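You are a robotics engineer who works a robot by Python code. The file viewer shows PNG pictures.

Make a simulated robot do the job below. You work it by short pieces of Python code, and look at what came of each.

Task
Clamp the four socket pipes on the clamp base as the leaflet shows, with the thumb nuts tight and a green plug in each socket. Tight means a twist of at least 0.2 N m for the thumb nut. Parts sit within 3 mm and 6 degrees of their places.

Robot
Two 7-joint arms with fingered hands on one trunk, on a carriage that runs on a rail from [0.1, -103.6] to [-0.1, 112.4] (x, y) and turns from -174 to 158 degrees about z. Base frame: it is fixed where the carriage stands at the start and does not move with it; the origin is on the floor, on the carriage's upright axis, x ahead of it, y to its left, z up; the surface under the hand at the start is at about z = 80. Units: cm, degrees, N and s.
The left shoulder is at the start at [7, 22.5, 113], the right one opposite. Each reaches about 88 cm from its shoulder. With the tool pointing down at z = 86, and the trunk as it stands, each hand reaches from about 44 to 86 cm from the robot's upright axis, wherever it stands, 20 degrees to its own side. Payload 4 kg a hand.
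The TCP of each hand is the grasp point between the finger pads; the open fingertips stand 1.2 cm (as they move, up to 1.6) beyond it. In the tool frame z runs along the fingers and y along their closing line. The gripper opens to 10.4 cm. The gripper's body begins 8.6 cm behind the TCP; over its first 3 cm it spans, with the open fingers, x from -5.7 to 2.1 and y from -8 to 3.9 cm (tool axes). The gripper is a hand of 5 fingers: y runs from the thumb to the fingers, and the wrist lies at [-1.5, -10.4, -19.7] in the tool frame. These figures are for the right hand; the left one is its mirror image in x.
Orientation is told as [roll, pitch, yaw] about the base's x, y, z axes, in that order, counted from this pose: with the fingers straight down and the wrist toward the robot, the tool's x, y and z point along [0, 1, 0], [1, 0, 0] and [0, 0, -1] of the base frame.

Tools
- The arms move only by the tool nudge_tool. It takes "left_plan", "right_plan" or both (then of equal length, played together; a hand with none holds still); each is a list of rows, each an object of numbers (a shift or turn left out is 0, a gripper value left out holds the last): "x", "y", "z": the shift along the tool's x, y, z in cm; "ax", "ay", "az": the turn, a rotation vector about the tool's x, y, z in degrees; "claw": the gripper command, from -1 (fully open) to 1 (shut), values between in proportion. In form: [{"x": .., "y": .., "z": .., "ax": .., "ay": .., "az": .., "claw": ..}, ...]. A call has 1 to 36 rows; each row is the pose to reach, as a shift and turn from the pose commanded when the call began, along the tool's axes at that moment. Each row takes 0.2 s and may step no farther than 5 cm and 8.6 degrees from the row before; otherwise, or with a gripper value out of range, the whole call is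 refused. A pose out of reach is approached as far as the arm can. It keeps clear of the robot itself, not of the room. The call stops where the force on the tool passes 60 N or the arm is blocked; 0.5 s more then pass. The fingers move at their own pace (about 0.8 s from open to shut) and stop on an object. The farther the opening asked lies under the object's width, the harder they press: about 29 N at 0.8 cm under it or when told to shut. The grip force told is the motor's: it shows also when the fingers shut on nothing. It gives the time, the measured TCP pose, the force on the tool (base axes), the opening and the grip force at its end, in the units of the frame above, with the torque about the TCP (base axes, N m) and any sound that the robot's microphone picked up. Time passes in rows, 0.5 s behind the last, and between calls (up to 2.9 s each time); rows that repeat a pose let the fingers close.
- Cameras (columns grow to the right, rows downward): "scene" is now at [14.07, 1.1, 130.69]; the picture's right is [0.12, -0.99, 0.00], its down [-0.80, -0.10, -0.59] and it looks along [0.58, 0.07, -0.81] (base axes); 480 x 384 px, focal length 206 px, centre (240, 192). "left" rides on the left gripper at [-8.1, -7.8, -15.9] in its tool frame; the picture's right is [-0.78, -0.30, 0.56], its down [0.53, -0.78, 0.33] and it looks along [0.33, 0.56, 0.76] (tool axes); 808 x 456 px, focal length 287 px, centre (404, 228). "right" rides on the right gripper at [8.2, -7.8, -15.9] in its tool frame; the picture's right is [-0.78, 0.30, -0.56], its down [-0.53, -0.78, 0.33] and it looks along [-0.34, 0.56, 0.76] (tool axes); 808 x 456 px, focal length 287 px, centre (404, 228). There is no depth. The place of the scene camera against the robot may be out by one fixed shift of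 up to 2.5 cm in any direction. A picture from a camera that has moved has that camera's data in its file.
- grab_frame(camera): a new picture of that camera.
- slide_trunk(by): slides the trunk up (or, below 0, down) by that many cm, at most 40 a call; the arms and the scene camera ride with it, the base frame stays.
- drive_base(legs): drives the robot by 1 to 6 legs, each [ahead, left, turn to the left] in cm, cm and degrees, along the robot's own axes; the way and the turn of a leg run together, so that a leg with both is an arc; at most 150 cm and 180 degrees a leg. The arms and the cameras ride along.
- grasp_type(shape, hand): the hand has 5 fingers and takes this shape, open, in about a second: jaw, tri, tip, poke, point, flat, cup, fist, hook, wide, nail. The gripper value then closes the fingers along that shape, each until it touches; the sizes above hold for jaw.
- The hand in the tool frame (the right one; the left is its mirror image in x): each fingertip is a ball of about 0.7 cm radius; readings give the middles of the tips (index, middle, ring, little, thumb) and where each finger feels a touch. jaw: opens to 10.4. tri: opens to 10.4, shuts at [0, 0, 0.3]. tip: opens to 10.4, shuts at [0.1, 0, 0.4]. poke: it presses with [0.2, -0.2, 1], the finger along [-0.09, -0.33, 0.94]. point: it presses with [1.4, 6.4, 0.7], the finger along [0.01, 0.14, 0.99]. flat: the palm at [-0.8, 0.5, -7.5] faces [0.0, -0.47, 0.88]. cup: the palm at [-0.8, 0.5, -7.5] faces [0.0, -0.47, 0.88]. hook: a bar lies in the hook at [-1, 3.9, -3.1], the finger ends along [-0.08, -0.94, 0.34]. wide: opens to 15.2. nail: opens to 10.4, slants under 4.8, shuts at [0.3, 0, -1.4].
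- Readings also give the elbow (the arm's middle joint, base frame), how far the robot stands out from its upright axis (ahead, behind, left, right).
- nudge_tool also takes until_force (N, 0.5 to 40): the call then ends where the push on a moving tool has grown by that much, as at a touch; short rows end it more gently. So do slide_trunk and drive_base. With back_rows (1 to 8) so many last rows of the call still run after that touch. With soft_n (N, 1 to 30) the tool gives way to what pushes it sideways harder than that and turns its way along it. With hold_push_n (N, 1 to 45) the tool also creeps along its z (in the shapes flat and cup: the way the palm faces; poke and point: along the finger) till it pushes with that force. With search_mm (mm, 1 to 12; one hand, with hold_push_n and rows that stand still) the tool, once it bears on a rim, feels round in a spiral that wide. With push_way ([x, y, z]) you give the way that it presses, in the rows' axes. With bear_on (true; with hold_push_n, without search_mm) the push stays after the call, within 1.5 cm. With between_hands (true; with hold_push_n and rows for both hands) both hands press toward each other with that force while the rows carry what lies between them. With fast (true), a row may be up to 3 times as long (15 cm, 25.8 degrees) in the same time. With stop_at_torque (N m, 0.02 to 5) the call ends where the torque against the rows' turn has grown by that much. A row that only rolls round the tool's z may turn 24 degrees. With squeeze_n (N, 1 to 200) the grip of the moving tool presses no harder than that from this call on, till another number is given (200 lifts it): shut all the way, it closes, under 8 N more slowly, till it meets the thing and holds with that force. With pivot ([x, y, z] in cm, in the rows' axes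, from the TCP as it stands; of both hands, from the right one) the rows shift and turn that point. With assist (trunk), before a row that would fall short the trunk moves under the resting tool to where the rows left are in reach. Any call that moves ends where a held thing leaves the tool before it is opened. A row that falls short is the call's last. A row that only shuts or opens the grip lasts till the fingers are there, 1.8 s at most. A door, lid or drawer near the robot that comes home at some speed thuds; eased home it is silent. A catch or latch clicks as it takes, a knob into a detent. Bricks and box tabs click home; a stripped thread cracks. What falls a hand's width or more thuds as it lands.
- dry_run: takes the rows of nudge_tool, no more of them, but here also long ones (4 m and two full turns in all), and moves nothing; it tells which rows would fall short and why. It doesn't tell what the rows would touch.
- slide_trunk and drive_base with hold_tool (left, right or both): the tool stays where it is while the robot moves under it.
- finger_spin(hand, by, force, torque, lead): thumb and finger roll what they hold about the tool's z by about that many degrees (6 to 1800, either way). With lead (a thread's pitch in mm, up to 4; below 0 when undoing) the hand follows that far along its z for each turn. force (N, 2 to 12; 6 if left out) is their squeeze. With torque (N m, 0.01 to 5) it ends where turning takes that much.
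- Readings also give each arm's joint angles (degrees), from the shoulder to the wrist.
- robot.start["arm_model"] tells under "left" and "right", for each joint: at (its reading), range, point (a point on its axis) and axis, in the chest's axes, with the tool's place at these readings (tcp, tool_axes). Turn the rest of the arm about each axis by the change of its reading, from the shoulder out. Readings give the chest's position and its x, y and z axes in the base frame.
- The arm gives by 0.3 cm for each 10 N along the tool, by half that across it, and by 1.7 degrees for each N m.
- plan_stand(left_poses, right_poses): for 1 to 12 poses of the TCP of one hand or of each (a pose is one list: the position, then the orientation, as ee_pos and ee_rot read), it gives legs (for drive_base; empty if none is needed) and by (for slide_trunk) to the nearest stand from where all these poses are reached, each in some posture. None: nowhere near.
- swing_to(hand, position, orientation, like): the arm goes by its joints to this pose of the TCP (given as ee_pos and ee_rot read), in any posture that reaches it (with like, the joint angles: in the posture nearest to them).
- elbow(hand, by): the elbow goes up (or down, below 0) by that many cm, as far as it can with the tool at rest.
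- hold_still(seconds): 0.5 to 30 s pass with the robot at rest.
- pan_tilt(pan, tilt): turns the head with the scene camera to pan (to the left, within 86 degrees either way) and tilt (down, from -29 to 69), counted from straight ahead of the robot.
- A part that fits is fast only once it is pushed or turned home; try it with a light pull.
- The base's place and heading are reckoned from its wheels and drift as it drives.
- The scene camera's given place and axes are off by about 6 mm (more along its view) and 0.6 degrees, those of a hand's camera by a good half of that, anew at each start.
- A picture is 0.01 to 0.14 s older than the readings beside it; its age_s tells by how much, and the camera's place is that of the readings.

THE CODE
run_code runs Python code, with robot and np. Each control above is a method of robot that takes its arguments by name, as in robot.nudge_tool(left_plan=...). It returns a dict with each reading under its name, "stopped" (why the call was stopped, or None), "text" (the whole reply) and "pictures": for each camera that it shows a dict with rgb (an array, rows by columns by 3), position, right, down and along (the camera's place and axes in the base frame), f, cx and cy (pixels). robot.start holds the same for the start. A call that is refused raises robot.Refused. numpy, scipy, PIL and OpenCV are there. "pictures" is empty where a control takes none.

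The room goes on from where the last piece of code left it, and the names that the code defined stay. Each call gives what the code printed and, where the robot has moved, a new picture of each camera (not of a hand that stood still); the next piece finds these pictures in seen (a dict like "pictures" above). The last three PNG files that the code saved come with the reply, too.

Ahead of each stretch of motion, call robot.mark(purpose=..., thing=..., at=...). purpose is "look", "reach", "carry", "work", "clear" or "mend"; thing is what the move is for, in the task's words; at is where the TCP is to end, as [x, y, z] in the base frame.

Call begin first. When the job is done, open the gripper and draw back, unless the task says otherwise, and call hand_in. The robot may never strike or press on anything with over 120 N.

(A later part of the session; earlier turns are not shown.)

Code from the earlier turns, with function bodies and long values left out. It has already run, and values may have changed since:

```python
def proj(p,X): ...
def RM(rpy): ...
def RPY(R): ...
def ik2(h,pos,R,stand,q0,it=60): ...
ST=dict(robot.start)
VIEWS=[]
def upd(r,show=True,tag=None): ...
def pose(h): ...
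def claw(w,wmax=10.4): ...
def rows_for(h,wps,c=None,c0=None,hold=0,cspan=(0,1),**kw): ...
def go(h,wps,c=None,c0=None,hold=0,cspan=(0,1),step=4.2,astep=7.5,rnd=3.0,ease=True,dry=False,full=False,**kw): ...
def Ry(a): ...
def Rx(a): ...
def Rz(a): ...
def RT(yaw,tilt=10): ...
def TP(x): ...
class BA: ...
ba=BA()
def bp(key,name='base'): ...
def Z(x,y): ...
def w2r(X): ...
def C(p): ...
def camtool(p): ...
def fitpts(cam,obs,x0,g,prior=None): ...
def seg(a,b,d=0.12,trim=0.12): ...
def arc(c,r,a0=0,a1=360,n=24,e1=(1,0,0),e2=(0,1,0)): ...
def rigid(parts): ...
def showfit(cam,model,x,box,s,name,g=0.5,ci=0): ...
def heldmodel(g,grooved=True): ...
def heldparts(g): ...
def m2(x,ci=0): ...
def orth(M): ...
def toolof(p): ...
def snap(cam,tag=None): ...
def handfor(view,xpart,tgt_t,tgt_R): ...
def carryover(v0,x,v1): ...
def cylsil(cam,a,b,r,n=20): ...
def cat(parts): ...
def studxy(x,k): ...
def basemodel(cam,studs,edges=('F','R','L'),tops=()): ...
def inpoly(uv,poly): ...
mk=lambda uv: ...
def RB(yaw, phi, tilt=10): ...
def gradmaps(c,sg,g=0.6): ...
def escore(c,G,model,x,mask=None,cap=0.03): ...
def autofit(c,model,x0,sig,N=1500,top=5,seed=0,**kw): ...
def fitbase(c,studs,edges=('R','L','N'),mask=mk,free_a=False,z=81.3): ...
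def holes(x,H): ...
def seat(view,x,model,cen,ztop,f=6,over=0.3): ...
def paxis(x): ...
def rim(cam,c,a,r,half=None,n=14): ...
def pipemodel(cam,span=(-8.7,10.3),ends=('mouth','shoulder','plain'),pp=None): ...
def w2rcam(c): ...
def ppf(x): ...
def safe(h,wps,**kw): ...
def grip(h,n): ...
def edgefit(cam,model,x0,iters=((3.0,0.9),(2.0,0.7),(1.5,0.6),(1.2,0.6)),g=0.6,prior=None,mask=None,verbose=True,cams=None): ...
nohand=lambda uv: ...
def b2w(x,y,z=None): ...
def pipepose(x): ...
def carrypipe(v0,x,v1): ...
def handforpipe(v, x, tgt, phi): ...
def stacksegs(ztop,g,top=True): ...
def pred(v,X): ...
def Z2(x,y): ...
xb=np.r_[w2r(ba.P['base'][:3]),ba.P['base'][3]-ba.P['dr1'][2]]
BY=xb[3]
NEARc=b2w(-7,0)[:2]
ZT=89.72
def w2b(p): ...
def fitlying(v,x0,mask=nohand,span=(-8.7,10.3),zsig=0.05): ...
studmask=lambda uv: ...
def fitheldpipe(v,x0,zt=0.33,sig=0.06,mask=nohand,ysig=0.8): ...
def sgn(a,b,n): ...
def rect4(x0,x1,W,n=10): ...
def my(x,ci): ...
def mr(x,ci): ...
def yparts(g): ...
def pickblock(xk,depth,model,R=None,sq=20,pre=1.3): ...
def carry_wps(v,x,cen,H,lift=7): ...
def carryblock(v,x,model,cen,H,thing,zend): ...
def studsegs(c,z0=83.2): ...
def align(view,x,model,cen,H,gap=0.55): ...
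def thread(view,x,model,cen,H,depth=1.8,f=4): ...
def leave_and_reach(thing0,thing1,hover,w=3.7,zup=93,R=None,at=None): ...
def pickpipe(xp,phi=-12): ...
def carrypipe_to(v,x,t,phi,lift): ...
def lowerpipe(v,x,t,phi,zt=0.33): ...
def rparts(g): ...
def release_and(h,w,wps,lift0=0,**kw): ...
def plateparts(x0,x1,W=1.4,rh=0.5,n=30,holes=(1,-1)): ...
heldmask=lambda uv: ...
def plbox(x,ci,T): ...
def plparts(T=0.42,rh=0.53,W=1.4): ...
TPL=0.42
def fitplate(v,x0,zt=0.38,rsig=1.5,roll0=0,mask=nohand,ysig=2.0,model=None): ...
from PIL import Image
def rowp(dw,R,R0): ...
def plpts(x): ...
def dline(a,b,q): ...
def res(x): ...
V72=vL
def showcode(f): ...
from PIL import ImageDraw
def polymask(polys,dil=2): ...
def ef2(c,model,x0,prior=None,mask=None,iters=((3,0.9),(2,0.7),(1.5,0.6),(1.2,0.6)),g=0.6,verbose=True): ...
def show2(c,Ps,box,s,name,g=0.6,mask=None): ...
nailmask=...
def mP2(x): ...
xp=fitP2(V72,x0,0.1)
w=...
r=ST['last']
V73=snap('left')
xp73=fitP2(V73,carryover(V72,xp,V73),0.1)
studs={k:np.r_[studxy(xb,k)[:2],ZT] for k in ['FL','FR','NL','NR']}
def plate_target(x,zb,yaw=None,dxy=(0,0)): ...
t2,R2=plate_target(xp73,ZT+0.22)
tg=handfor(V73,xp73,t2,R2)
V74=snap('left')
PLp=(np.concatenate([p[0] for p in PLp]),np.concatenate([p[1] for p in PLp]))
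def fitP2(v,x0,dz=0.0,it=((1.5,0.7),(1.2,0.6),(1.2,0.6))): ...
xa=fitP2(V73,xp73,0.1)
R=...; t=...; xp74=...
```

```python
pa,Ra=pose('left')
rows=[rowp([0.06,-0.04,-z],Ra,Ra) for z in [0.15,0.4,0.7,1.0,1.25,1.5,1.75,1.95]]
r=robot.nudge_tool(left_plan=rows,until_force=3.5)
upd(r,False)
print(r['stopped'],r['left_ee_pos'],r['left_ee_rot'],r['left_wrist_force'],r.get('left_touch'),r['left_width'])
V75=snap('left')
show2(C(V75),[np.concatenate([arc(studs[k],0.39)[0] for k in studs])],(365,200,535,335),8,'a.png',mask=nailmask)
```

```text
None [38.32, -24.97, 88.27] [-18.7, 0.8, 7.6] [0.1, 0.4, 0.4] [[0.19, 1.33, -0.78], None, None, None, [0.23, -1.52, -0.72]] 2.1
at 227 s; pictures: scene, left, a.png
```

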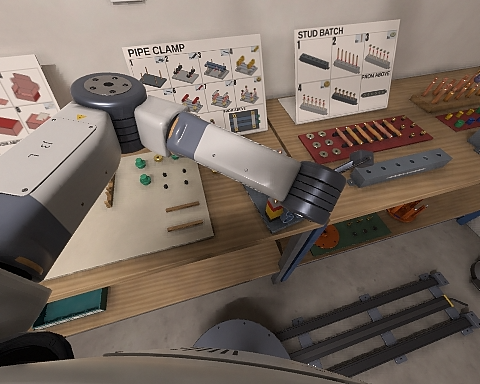

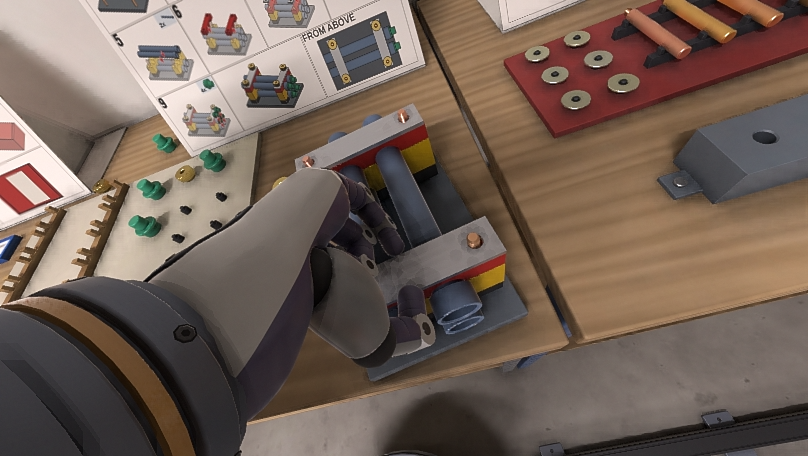

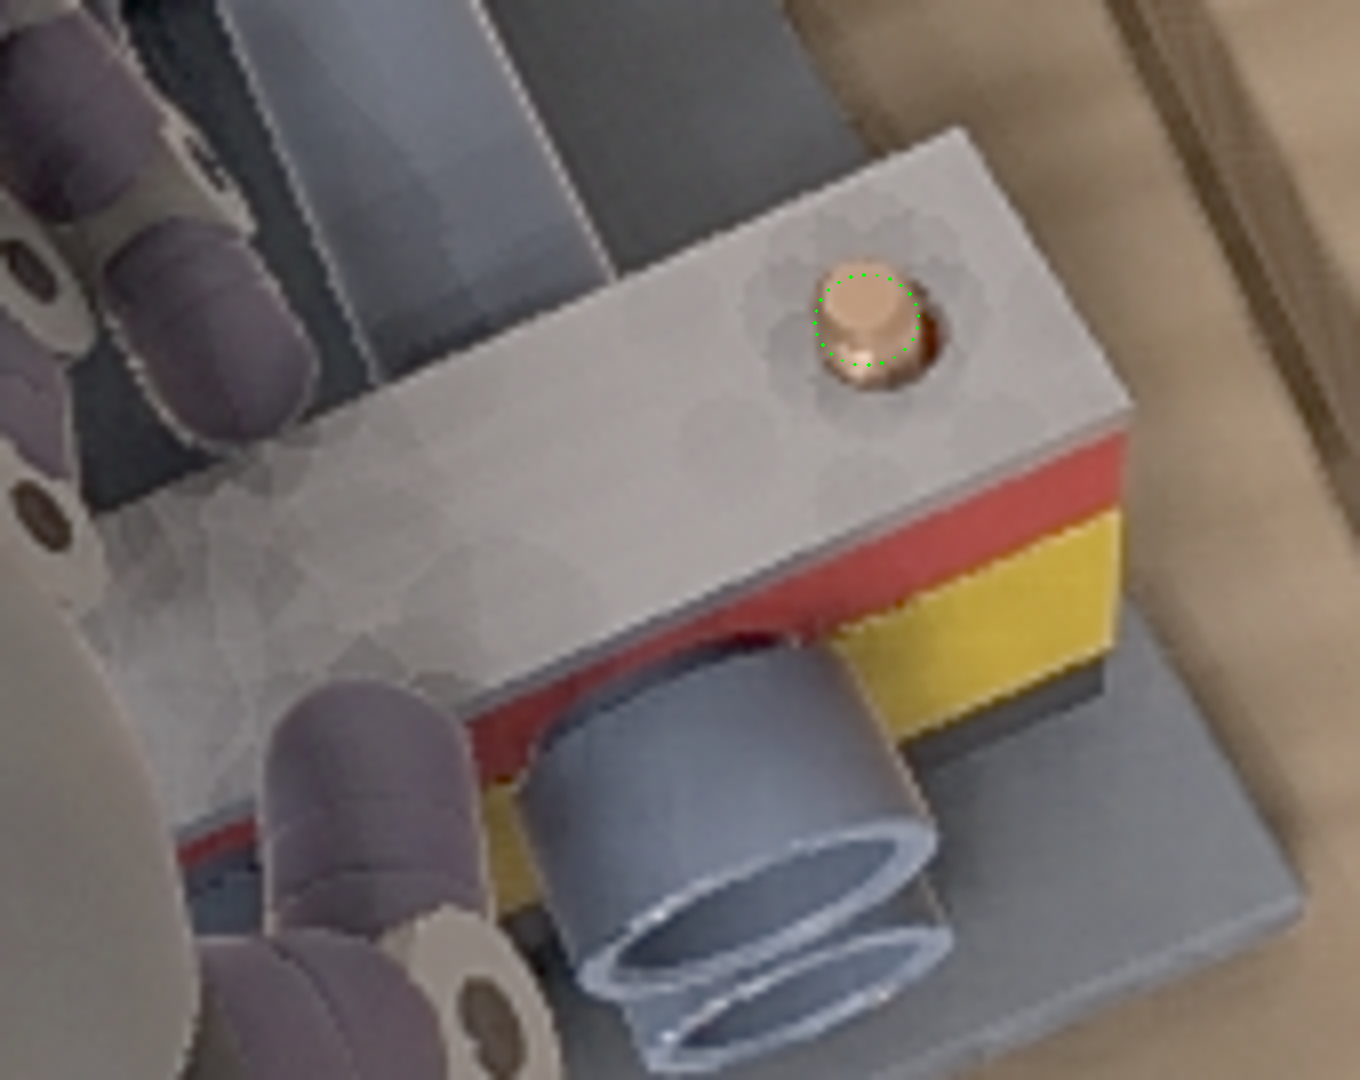

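```python
x0=np.r_[NEARc[:2],89.07,0,0,BY+90]
xp75=fitP2(V75,x0,0.1,it=((3,0.9),(2,0.7),(1.5,0.6),(1.2,0.6)))
t,R=TP(xp75); print('holes',np.round([t+R@[-4.8,0,-TPL],t+R@[4.8,0,-TPL]],2))
print({k:np.round(v,2) for k,v in ba.P.items() if k.startswith(('nut','plug'))})
print(len(VIEWS),[ (i,v.get('cam'),np.round(v['position'],0).tolist()) for i,v in enumerate(VIEWS)][-12:])
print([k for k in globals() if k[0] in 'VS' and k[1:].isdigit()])
```

```text
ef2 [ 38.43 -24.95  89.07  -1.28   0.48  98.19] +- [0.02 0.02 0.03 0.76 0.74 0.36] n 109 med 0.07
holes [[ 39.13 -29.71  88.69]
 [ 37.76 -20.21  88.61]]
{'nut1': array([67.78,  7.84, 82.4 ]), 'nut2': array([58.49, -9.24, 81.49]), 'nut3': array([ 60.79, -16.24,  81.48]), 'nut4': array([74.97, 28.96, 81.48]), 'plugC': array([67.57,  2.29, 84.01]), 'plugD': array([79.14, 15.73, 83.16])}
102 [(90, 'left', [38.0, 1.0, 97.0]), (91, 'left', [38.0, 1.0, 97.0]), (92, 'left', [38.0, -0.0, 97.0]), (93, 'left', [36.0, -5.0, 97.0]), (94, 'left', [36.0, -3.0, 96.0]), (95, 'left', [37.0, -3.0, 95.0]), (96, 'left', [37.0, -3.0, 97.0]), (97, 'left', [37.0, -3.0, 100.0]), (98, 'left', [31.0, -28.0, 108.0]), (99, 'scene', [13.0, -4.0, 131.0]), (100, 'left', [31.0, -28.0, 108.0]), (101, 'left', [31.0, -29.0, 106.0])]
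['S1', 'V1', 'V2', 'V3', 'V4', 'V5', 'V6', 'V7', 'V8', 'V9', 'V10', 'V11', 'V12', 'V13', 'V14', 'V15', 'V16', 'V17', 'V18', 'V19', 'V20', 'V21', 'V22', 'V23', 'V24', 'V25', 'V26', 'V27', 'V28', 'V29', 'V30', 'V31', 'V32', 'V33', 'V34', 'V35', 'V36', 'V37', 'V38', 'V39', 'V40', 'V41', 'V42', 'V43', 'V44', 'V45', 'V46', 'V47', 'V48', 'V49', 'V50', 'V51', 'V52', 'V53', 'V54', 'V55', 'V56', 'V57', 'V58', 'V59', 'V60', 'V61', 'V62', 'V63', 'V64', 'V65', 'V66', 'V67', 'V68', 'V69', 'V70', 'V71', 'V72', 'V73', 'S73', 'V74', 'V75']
at 227 s; pictures: none, as the robot has not moved
```

```python
allV={k:globals()[k] for k in list(globals()) if k[0]=='V' and k[1:].isdigit()}
def bestviews(X,n=6,maskf=nailmask):
    out=[]
    for k,v in allV.items():
        if v.get('cam','left')!='left': continue
        c=C(v); d=(np.array(X)-c['position'])@c['along']
        if d<3: continue
        uv=proj(c,np.array([X]))
        if maskf(uv)[0] and 15<uv[0,0]<793 and 15<uv[0,1]<441: out.append((d,k,uv[0]))
    out.sort(key=lambda a:a[0]); return out[:n]
def tile(X,k,rad=3.0,size=320,g=0.7,Ps=None):
    c=C(allV[k]); d=(np.array(X)-c['position'])@c['along']; uv=proj(c,np.array([X]))[0]; r_=int(np.ceil(rad*c['f']/d))
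    box=(int(uv[0])-r_,int(uv[1])-r_,int(uv[0])+r_,int(uv[1])+r_)
    im=show2(c,Ps if Ps is not None else [],box,size/(2*r_),None,g=g).resize((size,size)); ImageDraw.Draw(im).text((4,4),f'{k} d{d:.0f}',fill=(255,255,255)); return im
def grid(ims,cols,name):
    w,h=ims[0].size; rows_=(len(ims)+cols-1)//cols; S_=Image.new('RGB',(w*cols,h*rows_))
    for i,im in enumerate(ims): S_.paste(im,((i%cols)*w,(i//cols)*h))
    S_.save(name)
ims=[]
for nme in ['nut1','nut2','nut3','nut4']:
    X=ba.P[nme]-[0,0,0.7]
    bv=bestviews(X,5); ims+=[tile(X,k) for d,k,uv in bv]+[Image.new('RGB',(320,320))]*(5-len(bv))
grid(ims,5,'a.png')
# leaflet rectified from best views
ims=[]
for X in ([76.5,-3,85],[76.5,-14,85],[76.5,-25,85],[81,-25,93]):
    bv=bestviews(X,3); ims+=[tile(X,k,rad=8,size=480,g=0.9) for d,k,uv in bv]
grid(ims,3,'b.png')
```

```text
at 227 s; pictures: a.png, b.png
```

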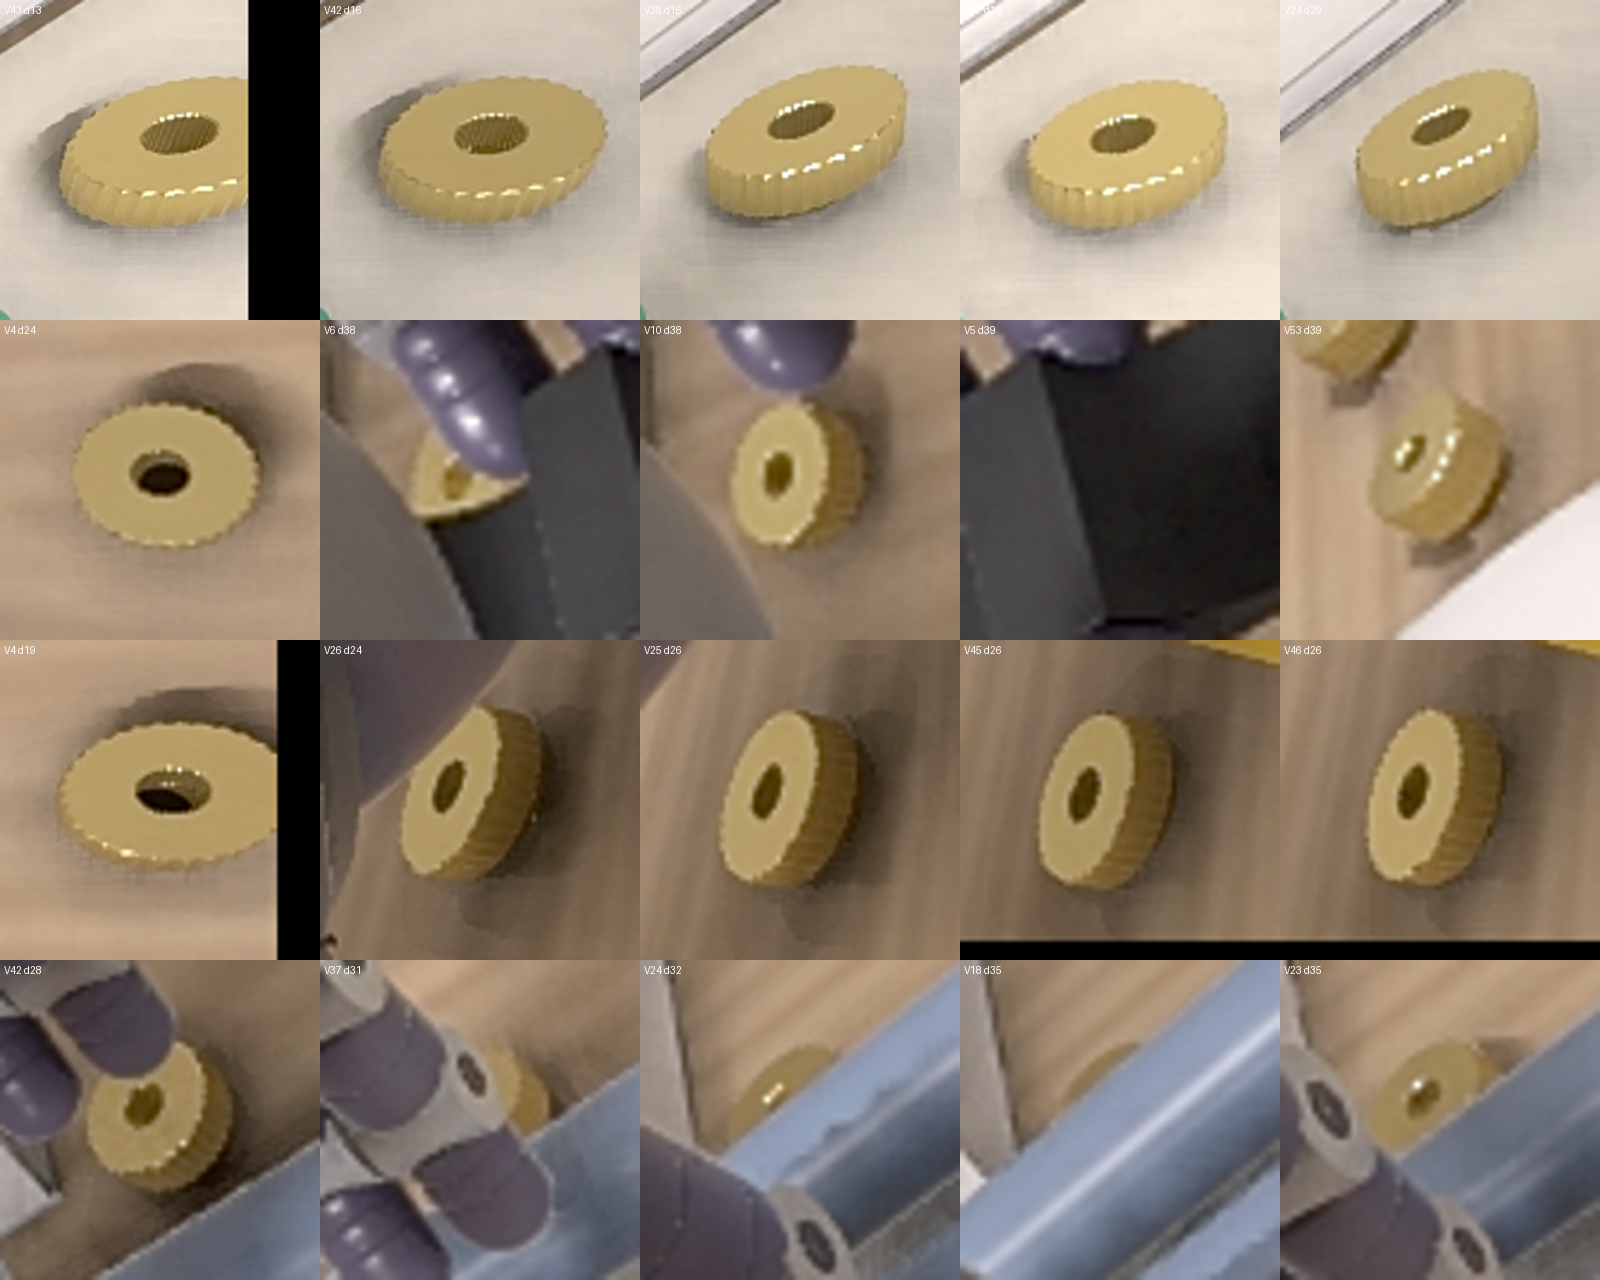

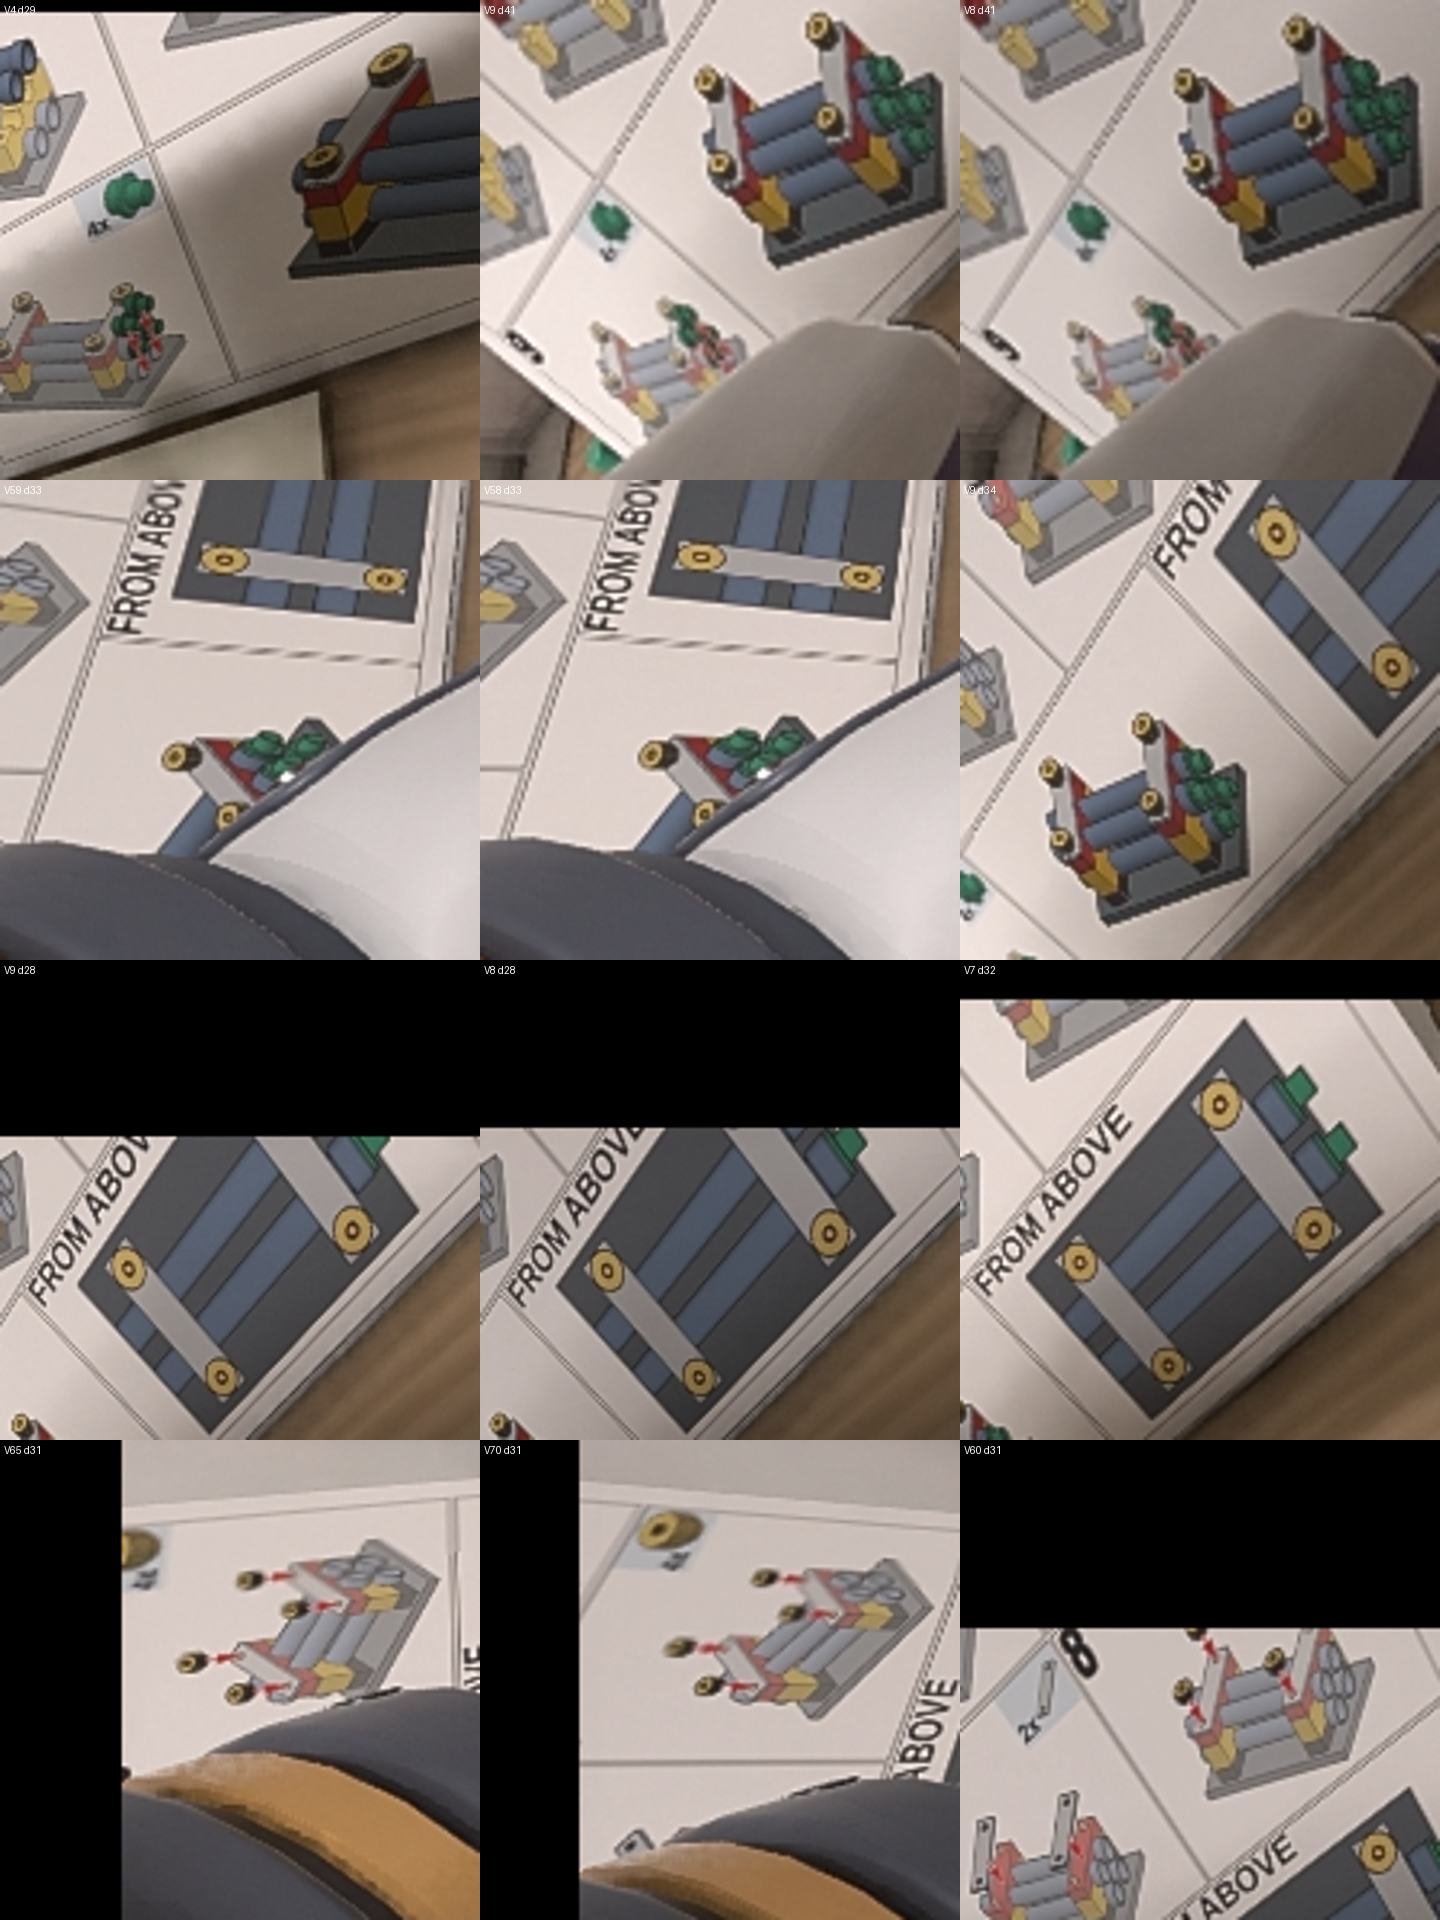

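```python
def nutmodel(c,r=1.4,h=1.45,rh=0.42,Rn=np.eye(3)):
    def m(x):
        t=np.array(x[:3]); rr=x[3] if len(x)>3 else r; hh=x[4] if len(x)>4 else h; r2=x[5] if len(x)>5 else rh
        a=Rn[:,2]; d=c['position']-t; e1=d-(d@a)*a; e1/=np.linalg.norm(e1); e2=np.cross(a,e1)
        parts=[arc(t,rr,95,265,n=22,e1=e1,e2=e2),arc(t,rr,-80,80,n=16,e1=e1,e2=e2),arc(t-hh*a,rr,-75,75,n=20,e1=e1,e2=e2),arc(t,r2,0,360,n=14,e1=e1,e2=e2)]
        return np.concatenate([p[0] for p in parts]),np.concatenate([p[1] for p in parts])
    return m
ims=[]
for nme,zs_,ks in [('nut1',80.82,['V42','V38','V24']),('nut2',80.03,['V4','V53']),('nut3',80.03,['V4','V25','V45','V46'])]:
    for k in ks:
        c=C(allV[k]); m=nutmodel(c)
        x=ef2(c,m,np.r_[ba.P[nme],1.4,1.45,0.42],lambda x:[(x[2]-x[4]-zs_)/0.02,(x[4]-1.45)/0.3],nailmask,verbose=False)
        print(nme,k,np.round(x,2)); ims.append(tile(x[:3]-[0,0,0.7],k,Ps=m(x)[0],rad=2.8,size=400))
grid(ims,5,'a.png')
q=np.array(ST['left_joint angles'])
for k in ['FL','FR','NL','NR']:
    s_=''
    for yw in [20,8,-10,-25,-45,-65,-82]:
        o=ik2('left',studs[k]+[0,0,1.0],RT(yw,0),(0,-23,113.0),q); s_+=f' {yw}:e{o[1]:.1f} m{o[2]:.0f} q6 {o[0][5]:.0f} |'
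    print(k,s_)
```

```text
nut1 V42 [67.88  7.73 82.38  1.31  1.56  0.44]
nut1 V38 [68.    7.69 82.41  1.32  1.59  0.43]
nut1 V24 [67.84  7.77 82.34  1.35  1.52  0.42]
nut2 V4 [58.78 -9.15 80.06  1.38  0.03  0.45]
nut2 V53 [ 59.26 -10.69  80.95   1.41   0.92   0.36]
nut3 V4 [ 60.93 -16.33  81.06   1.33   1.03   0.43]
nut3 V25 [ 60.81 -16.32  81.6    1.33   1.57   0.4 ]
nut3 V45 [ 60.69 -16.29  81.79   1.31   1.76   0.41]
nut3 V46 [ 61.25 -16.47  81.18   1.34   1.15   0.41]
FL  20:e0.0 m22 q6 -93 | 8:e0.0 m25 q6 -90 | -10:e0.0 m29 q6 -86 | -25:e0.0 m33 q6 -80 | -45:e0.0 m33 q6 -69 | -65:e0.0 m36 q6 -59 | -82:e0.0 m41 q6 -54 |
FR  20:e0.0 m20 q6 -95 | 8:e0.0 m24 q6 -91 | -10:e0.0 m31 q6 -84 | -25:e0.0 m36 q6 -78 | -45:e0.0 m41 q6 -68 | -65:e0.0 m44 q6 -59 | -82:e0.0 m44 q6 -55 |
NL  20:e0.0 m19 q6 -93 | 8:e0.0 m22 q6 -92 | -10:e0.0 m25 q6 -89 | -25:e0.0 m21 q6 -86 | -45:e0.0 m18 q6 -79 | -65:e0.0 m19 q6 -69 | -82:e0.0 m22 q6 -59 |
NR  20:e0.0 m9 q6 -98 | 8:e0.0 m12 q6 -95 | -10:e0.0 m18 q6 -90 | -25:e0.0 m24 q6 -85 | -45:e0.0 m31 q6 -77 | -65:e0.0 m36 q6 -67 | -82:e0.0 m38 q6 -58 |
at 227 s; pictures: a.png
```

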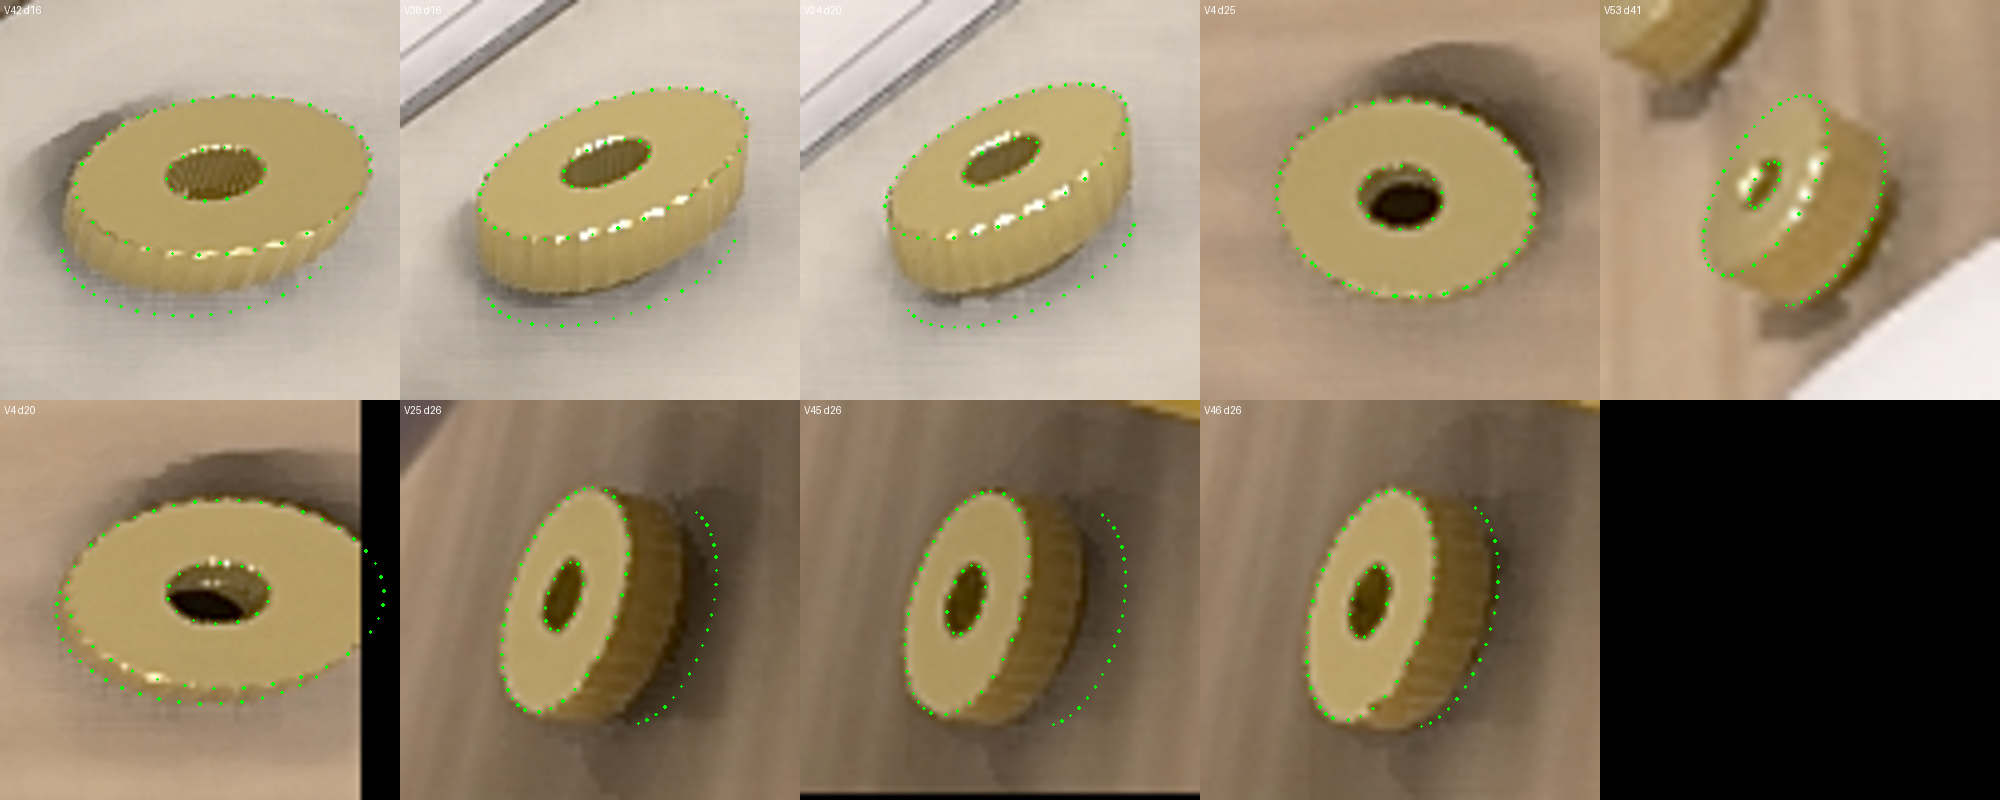

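```python
pa,Ra=pose('left')
Rn=RT(BY,0)
n2=ba.P['nut2'].copy()
w=[(pa+[0,0.3,3.0],Rz(0)@RM([-12,0.5,7.8])),(np.array([45.0,-19.0,95.0]),RM([-3,0,8.3])),(np.array([55.5,-11.5,93.5]),Rn),(np.r_[n2[:2],88.5],Rn)]
safe('left',w,step=3.5,astep=6,rnd=3)
robot.mark(purpose='clear',thing='cover plate',at=[38.3,-24.7,91.3])
rows=[{'claw':claw(4.2)}]+rows_for('left',w[:1],step=1.5,astep=5)
r=robot.nudge_tool(left_plan=[{'claw':claw(4.2)}]); upd(r,False)
print(r['left_width'],r.get('left_touch'),r['left_wrist_force'])
robot.mark(purpose='reach',thing='thumb nut',at=[float(n2[0]),float(n2[1]),81.4])
go('left',w,step=3.5,astep=6,rnd=3)
r=robot.grasp_type(shape='tip',hand='left'); upd(r,False)
print(r['left_fingertips'],r['left_width'])
V76=snap('left'); S76=snap('scene')
Image.fromarray(S76['rgb']).crop((200,130,330,250)).resize((1170,1080),Image.LANCZOS).save('a.png')
```

```text
4.29 None [0.5, 0.0, 0.2]
t 231.0 stopped None | pos [58.42, -9.21, 88.53] rot [-0.1, -0.2, 8.6] F [-0.1, -0.3, -0.2] T [0.01, 0.0, 0.03] w 4.29 g 0.1 q [96.5, 32.6, -106.8, 106.4, 55.6, -87.0, 109.9]
   > left joints allow a turn about the tool's z of: [240.0, -90.0]
[[0.01, 5.78, 0.18], [0.83, -0.44, -4.8], [2.55, -0.74, -5.47], [3.61, -0.74, -6.24], [-0.16, -5.88, 0.16]] 9.05
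at 233 s; pictures: scene, left, a.png
```

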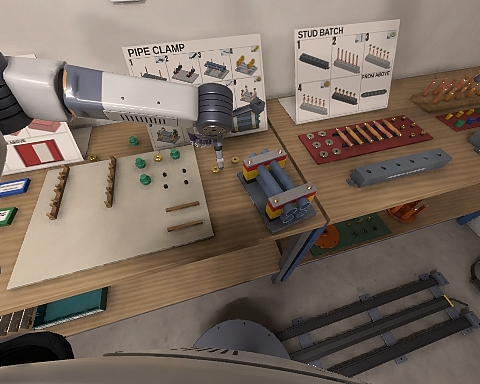

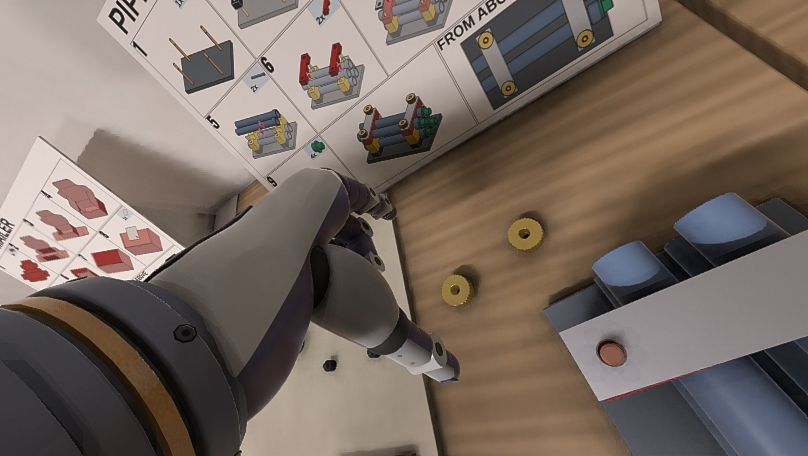

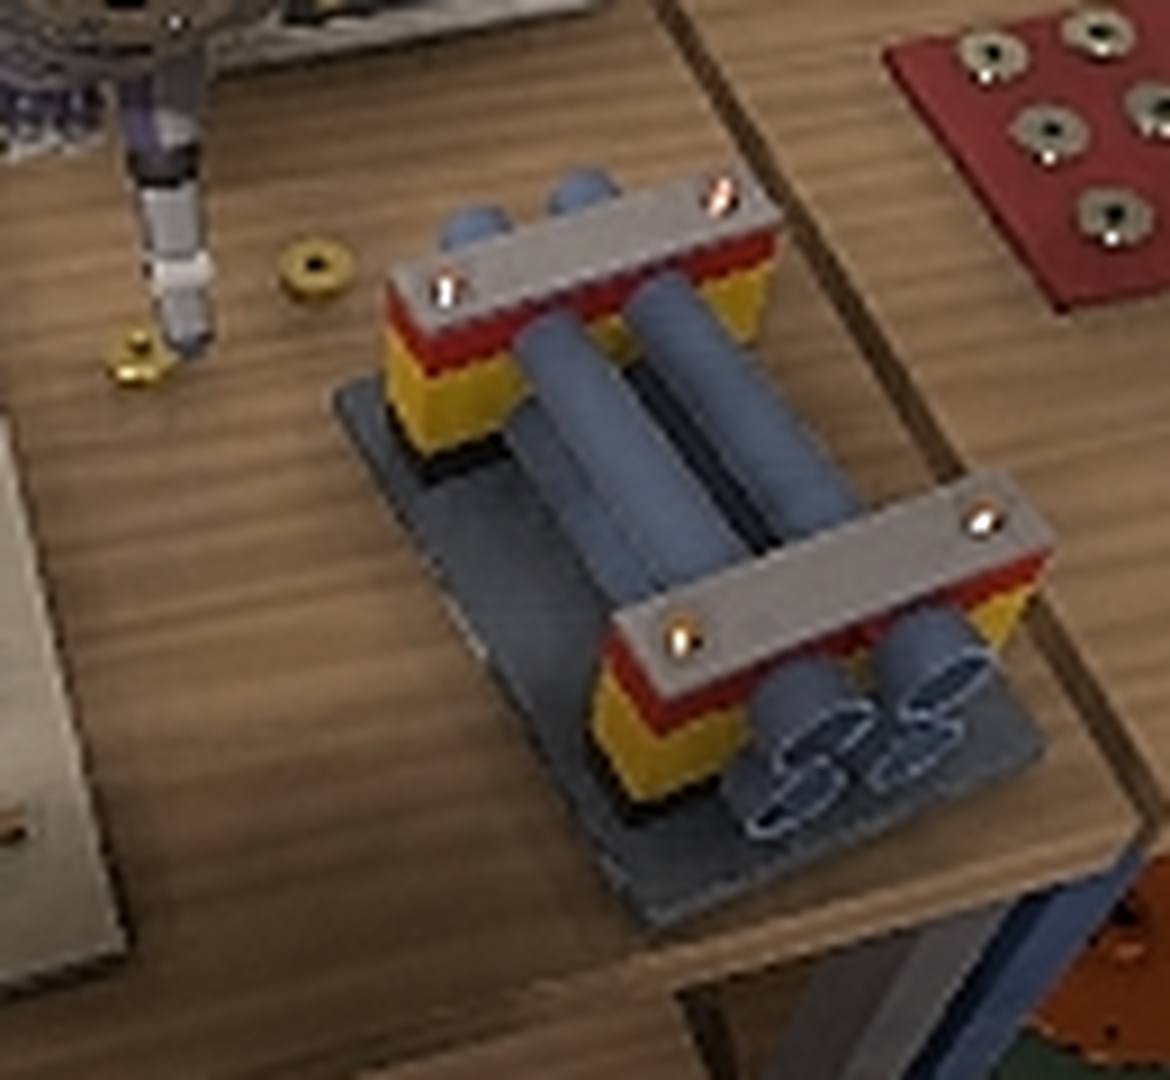

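```python
HN=1.5; HD=1.0; RN=1.34
def nutm(c,Rn=np.eye(3)):
    return nutmodel(c,RN,HD,0.43,Rn)
def fitlyingnut(v,x0,zs_,mask,show=None):
    c=C(v); m=nutm(c)
    x=ef2(c,m,np.r_[x0[:2],zs_+HN],lambda x:[(x[2]-zs_-HN)/0.01],mask,iters=((4,1.0),(2.5,0.8),(1.5,0.6),(1.2,0.6)))
    if show:
        uv=proj(c,x[None])[0]; show2(c,m(x)[0],(int(uv[0])-45,int(uv[1])-45,int(uv[0])+45,int(uv[1])+45),9,show,mask=mask)
    return x
n2=fitlyingnut(V76,ba.P['nut2'],80.03,None,'a.png'); n3=fitlyingnut(V76,ba.P['nut3'],80.03,None)
go('left',[(np.r_[n2[:2],83.4],Rn)],c=claw(4.4),c0=-1,cspan=(0,0.7),step=1.6,hold=1)
r=ST['last']; print(r['left_fingertips'],r['left_width'])
V77=snap('left')
show2(C(V77),[],(330,180,510,360),7,'b.png')
```

```text
ef2 [58.39 -9.34 81.53] +- [0.01 0.01 0.01] n 67 med 0.44
ef2 [ 60.69 -16.3   81.52] +- [0.01 0.01 0.01] n 68 med 0.5
t 236.9 stopped None | pos [58.64, -9.31, 83.59] rot [-0.1, -0.2, 8.6] F [0.1, -1.3, -0.5] T [0.01, 0.02, 0.02] w 4.0 g 0.0 q [91.1, 31.3, -108.6, 103.9, 50.4, -84.3, 112.1]
   > left joints allow a turn about the tool's z of: [70.0, -90.0]
[[-0.02, 2.44, 0.4], [0.92, -0.4, -4.89], [2.5, -0.73, -5.56], [3.6, -0.73, -6.31], [-0.01, -2.75, 0.28]] 4.0
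at 237 s; pictures: scene, left, a.png, b.png
```

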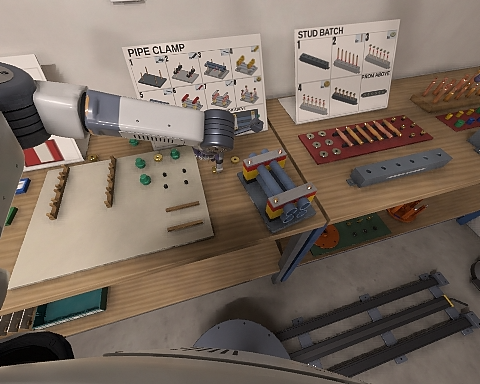

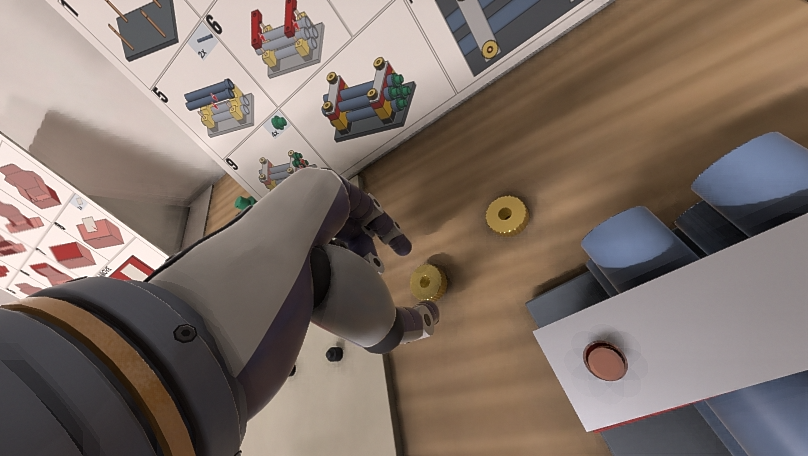

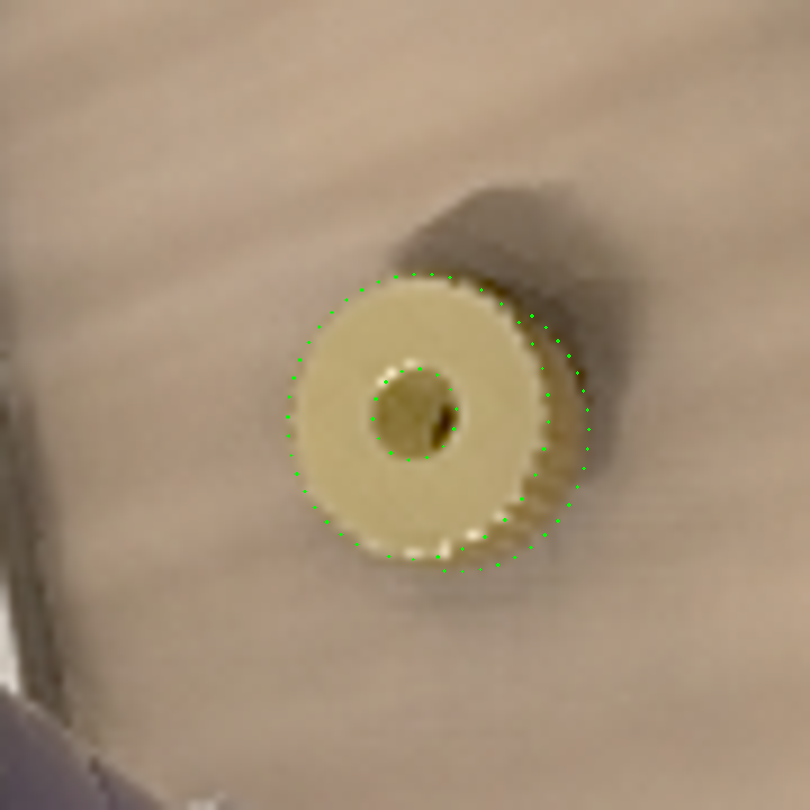

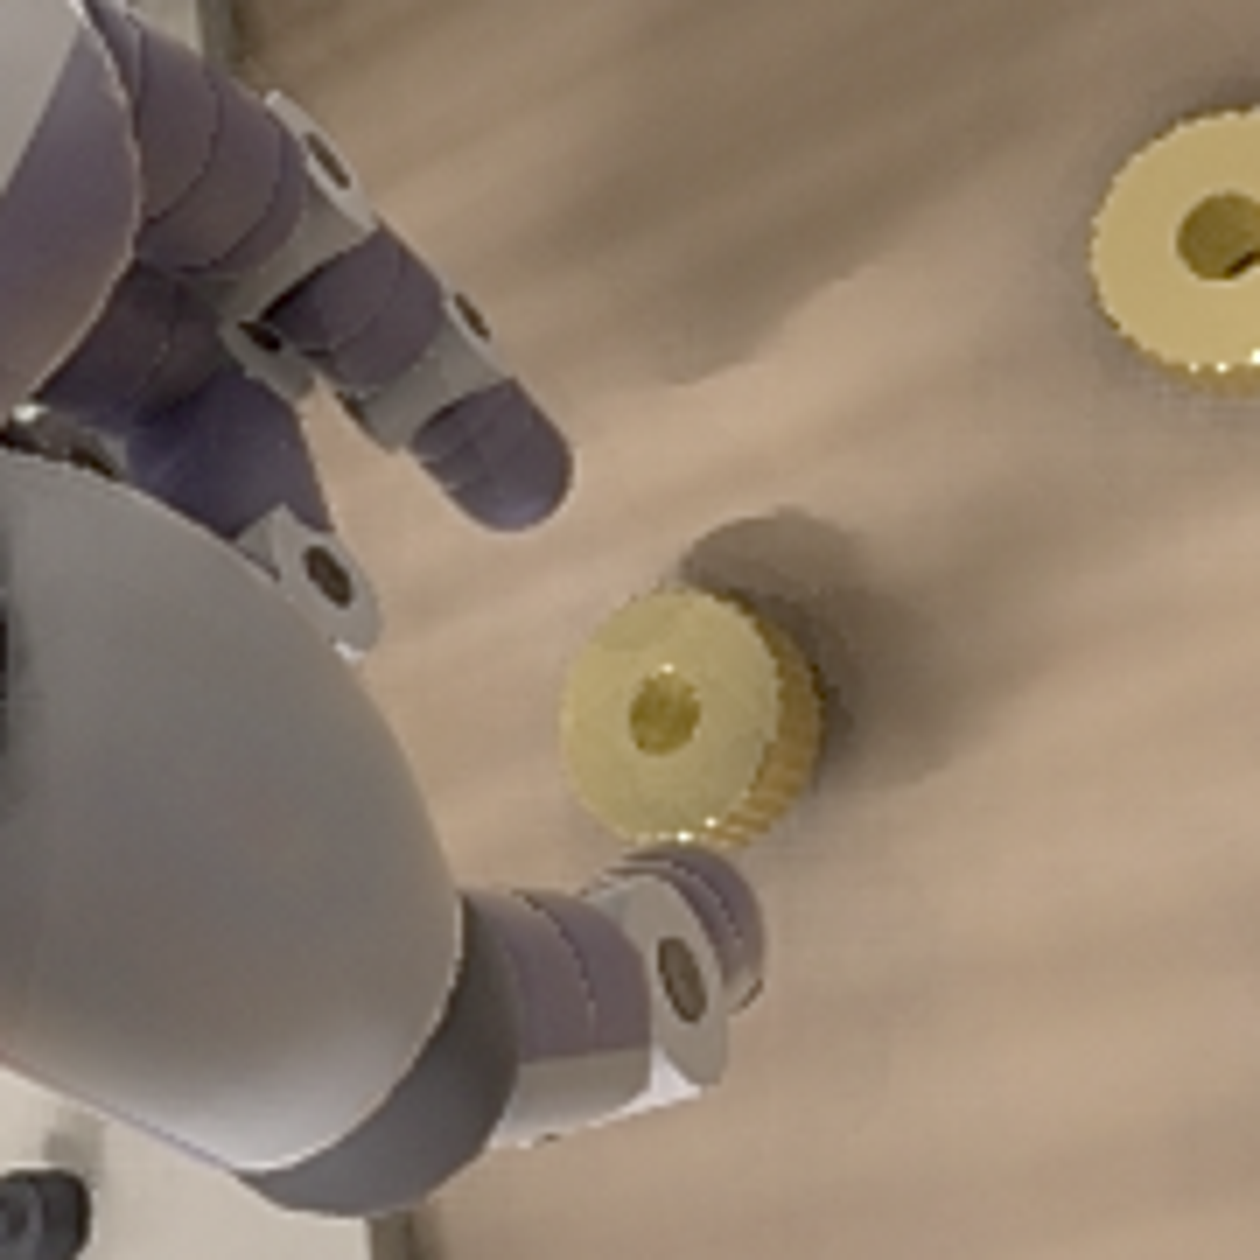

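```python
allV['V76']=V76; allV['V77']=V77
# triangulate nut3 top centre
obs=[]
for k in ['V4','V25','V45','V46','V76','V77']:
    c=C(allV[k]); m=nutmodel(c)
    x=ef2(c,m,np.r_[n3,1.31,1.0,0.43],lambda x:[(x[2]-81.5)/0.005,(x[4]-1.0)/0.1],nailmask,iters=((2.5,0.9),(1.5,0.7),(1.2,0.6),(1.2,0.6)),verbose=False)
    print(k,np.round(x,2)); d=x[:3]-c['position']; obs.append((c['position'],d/np.linalg.norm(d)))
A=sum(np.eye(3)-np.outer(d,d) for p,d in obs); b=sum((np.eye(3)-np.outer(d,d))@p for p,d in obs); X=np.linalg.solve(A,b); print('nut3',np.round(X,2),[np.round(np.linalg.norm(np.cross(X-p,d)),2) for p,d in obs])
RN=1.3
n2=fitlyingnut(V77,n2,80.03,None,'a.png')
pa,Ra=pose('left'); print(np.round(pa,2),np.round(Ra.T@(n2-pa),2))
```

```text
V4 [ 60.83 -16.25  81.5    1.31   1.     0.43]
V25 [ 60.96 -16.35  81.5    1.33   0.96   0.41]
V45 [ 61.09 -16.37  81.5    1.33   0.94   0.41]
V46 [ 60.82 -16.37  81.5    1.32   0.96   0.41]
V76 [ 60.68 -16.3   81.5    1.3    0.97   0.42]
V77 [ 60.8  -16.19  81.5    1.31   0.99   0.44]
nut3 [ 60.7  -16.28  81.68] [np.float64(0.1), np.float64(0.01), np.float64(0.09), np.float64(0.1), np.float64(0.1), np.float64(0.07)]
ef2 [58.49 -9.19 81.53] +- [0.01 0.01 0.01] n 67 med 0.28
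[58.48 -9.27 83.63] [0.08 0.02 2.1 ]
at 237 s; pictures: a.png
```

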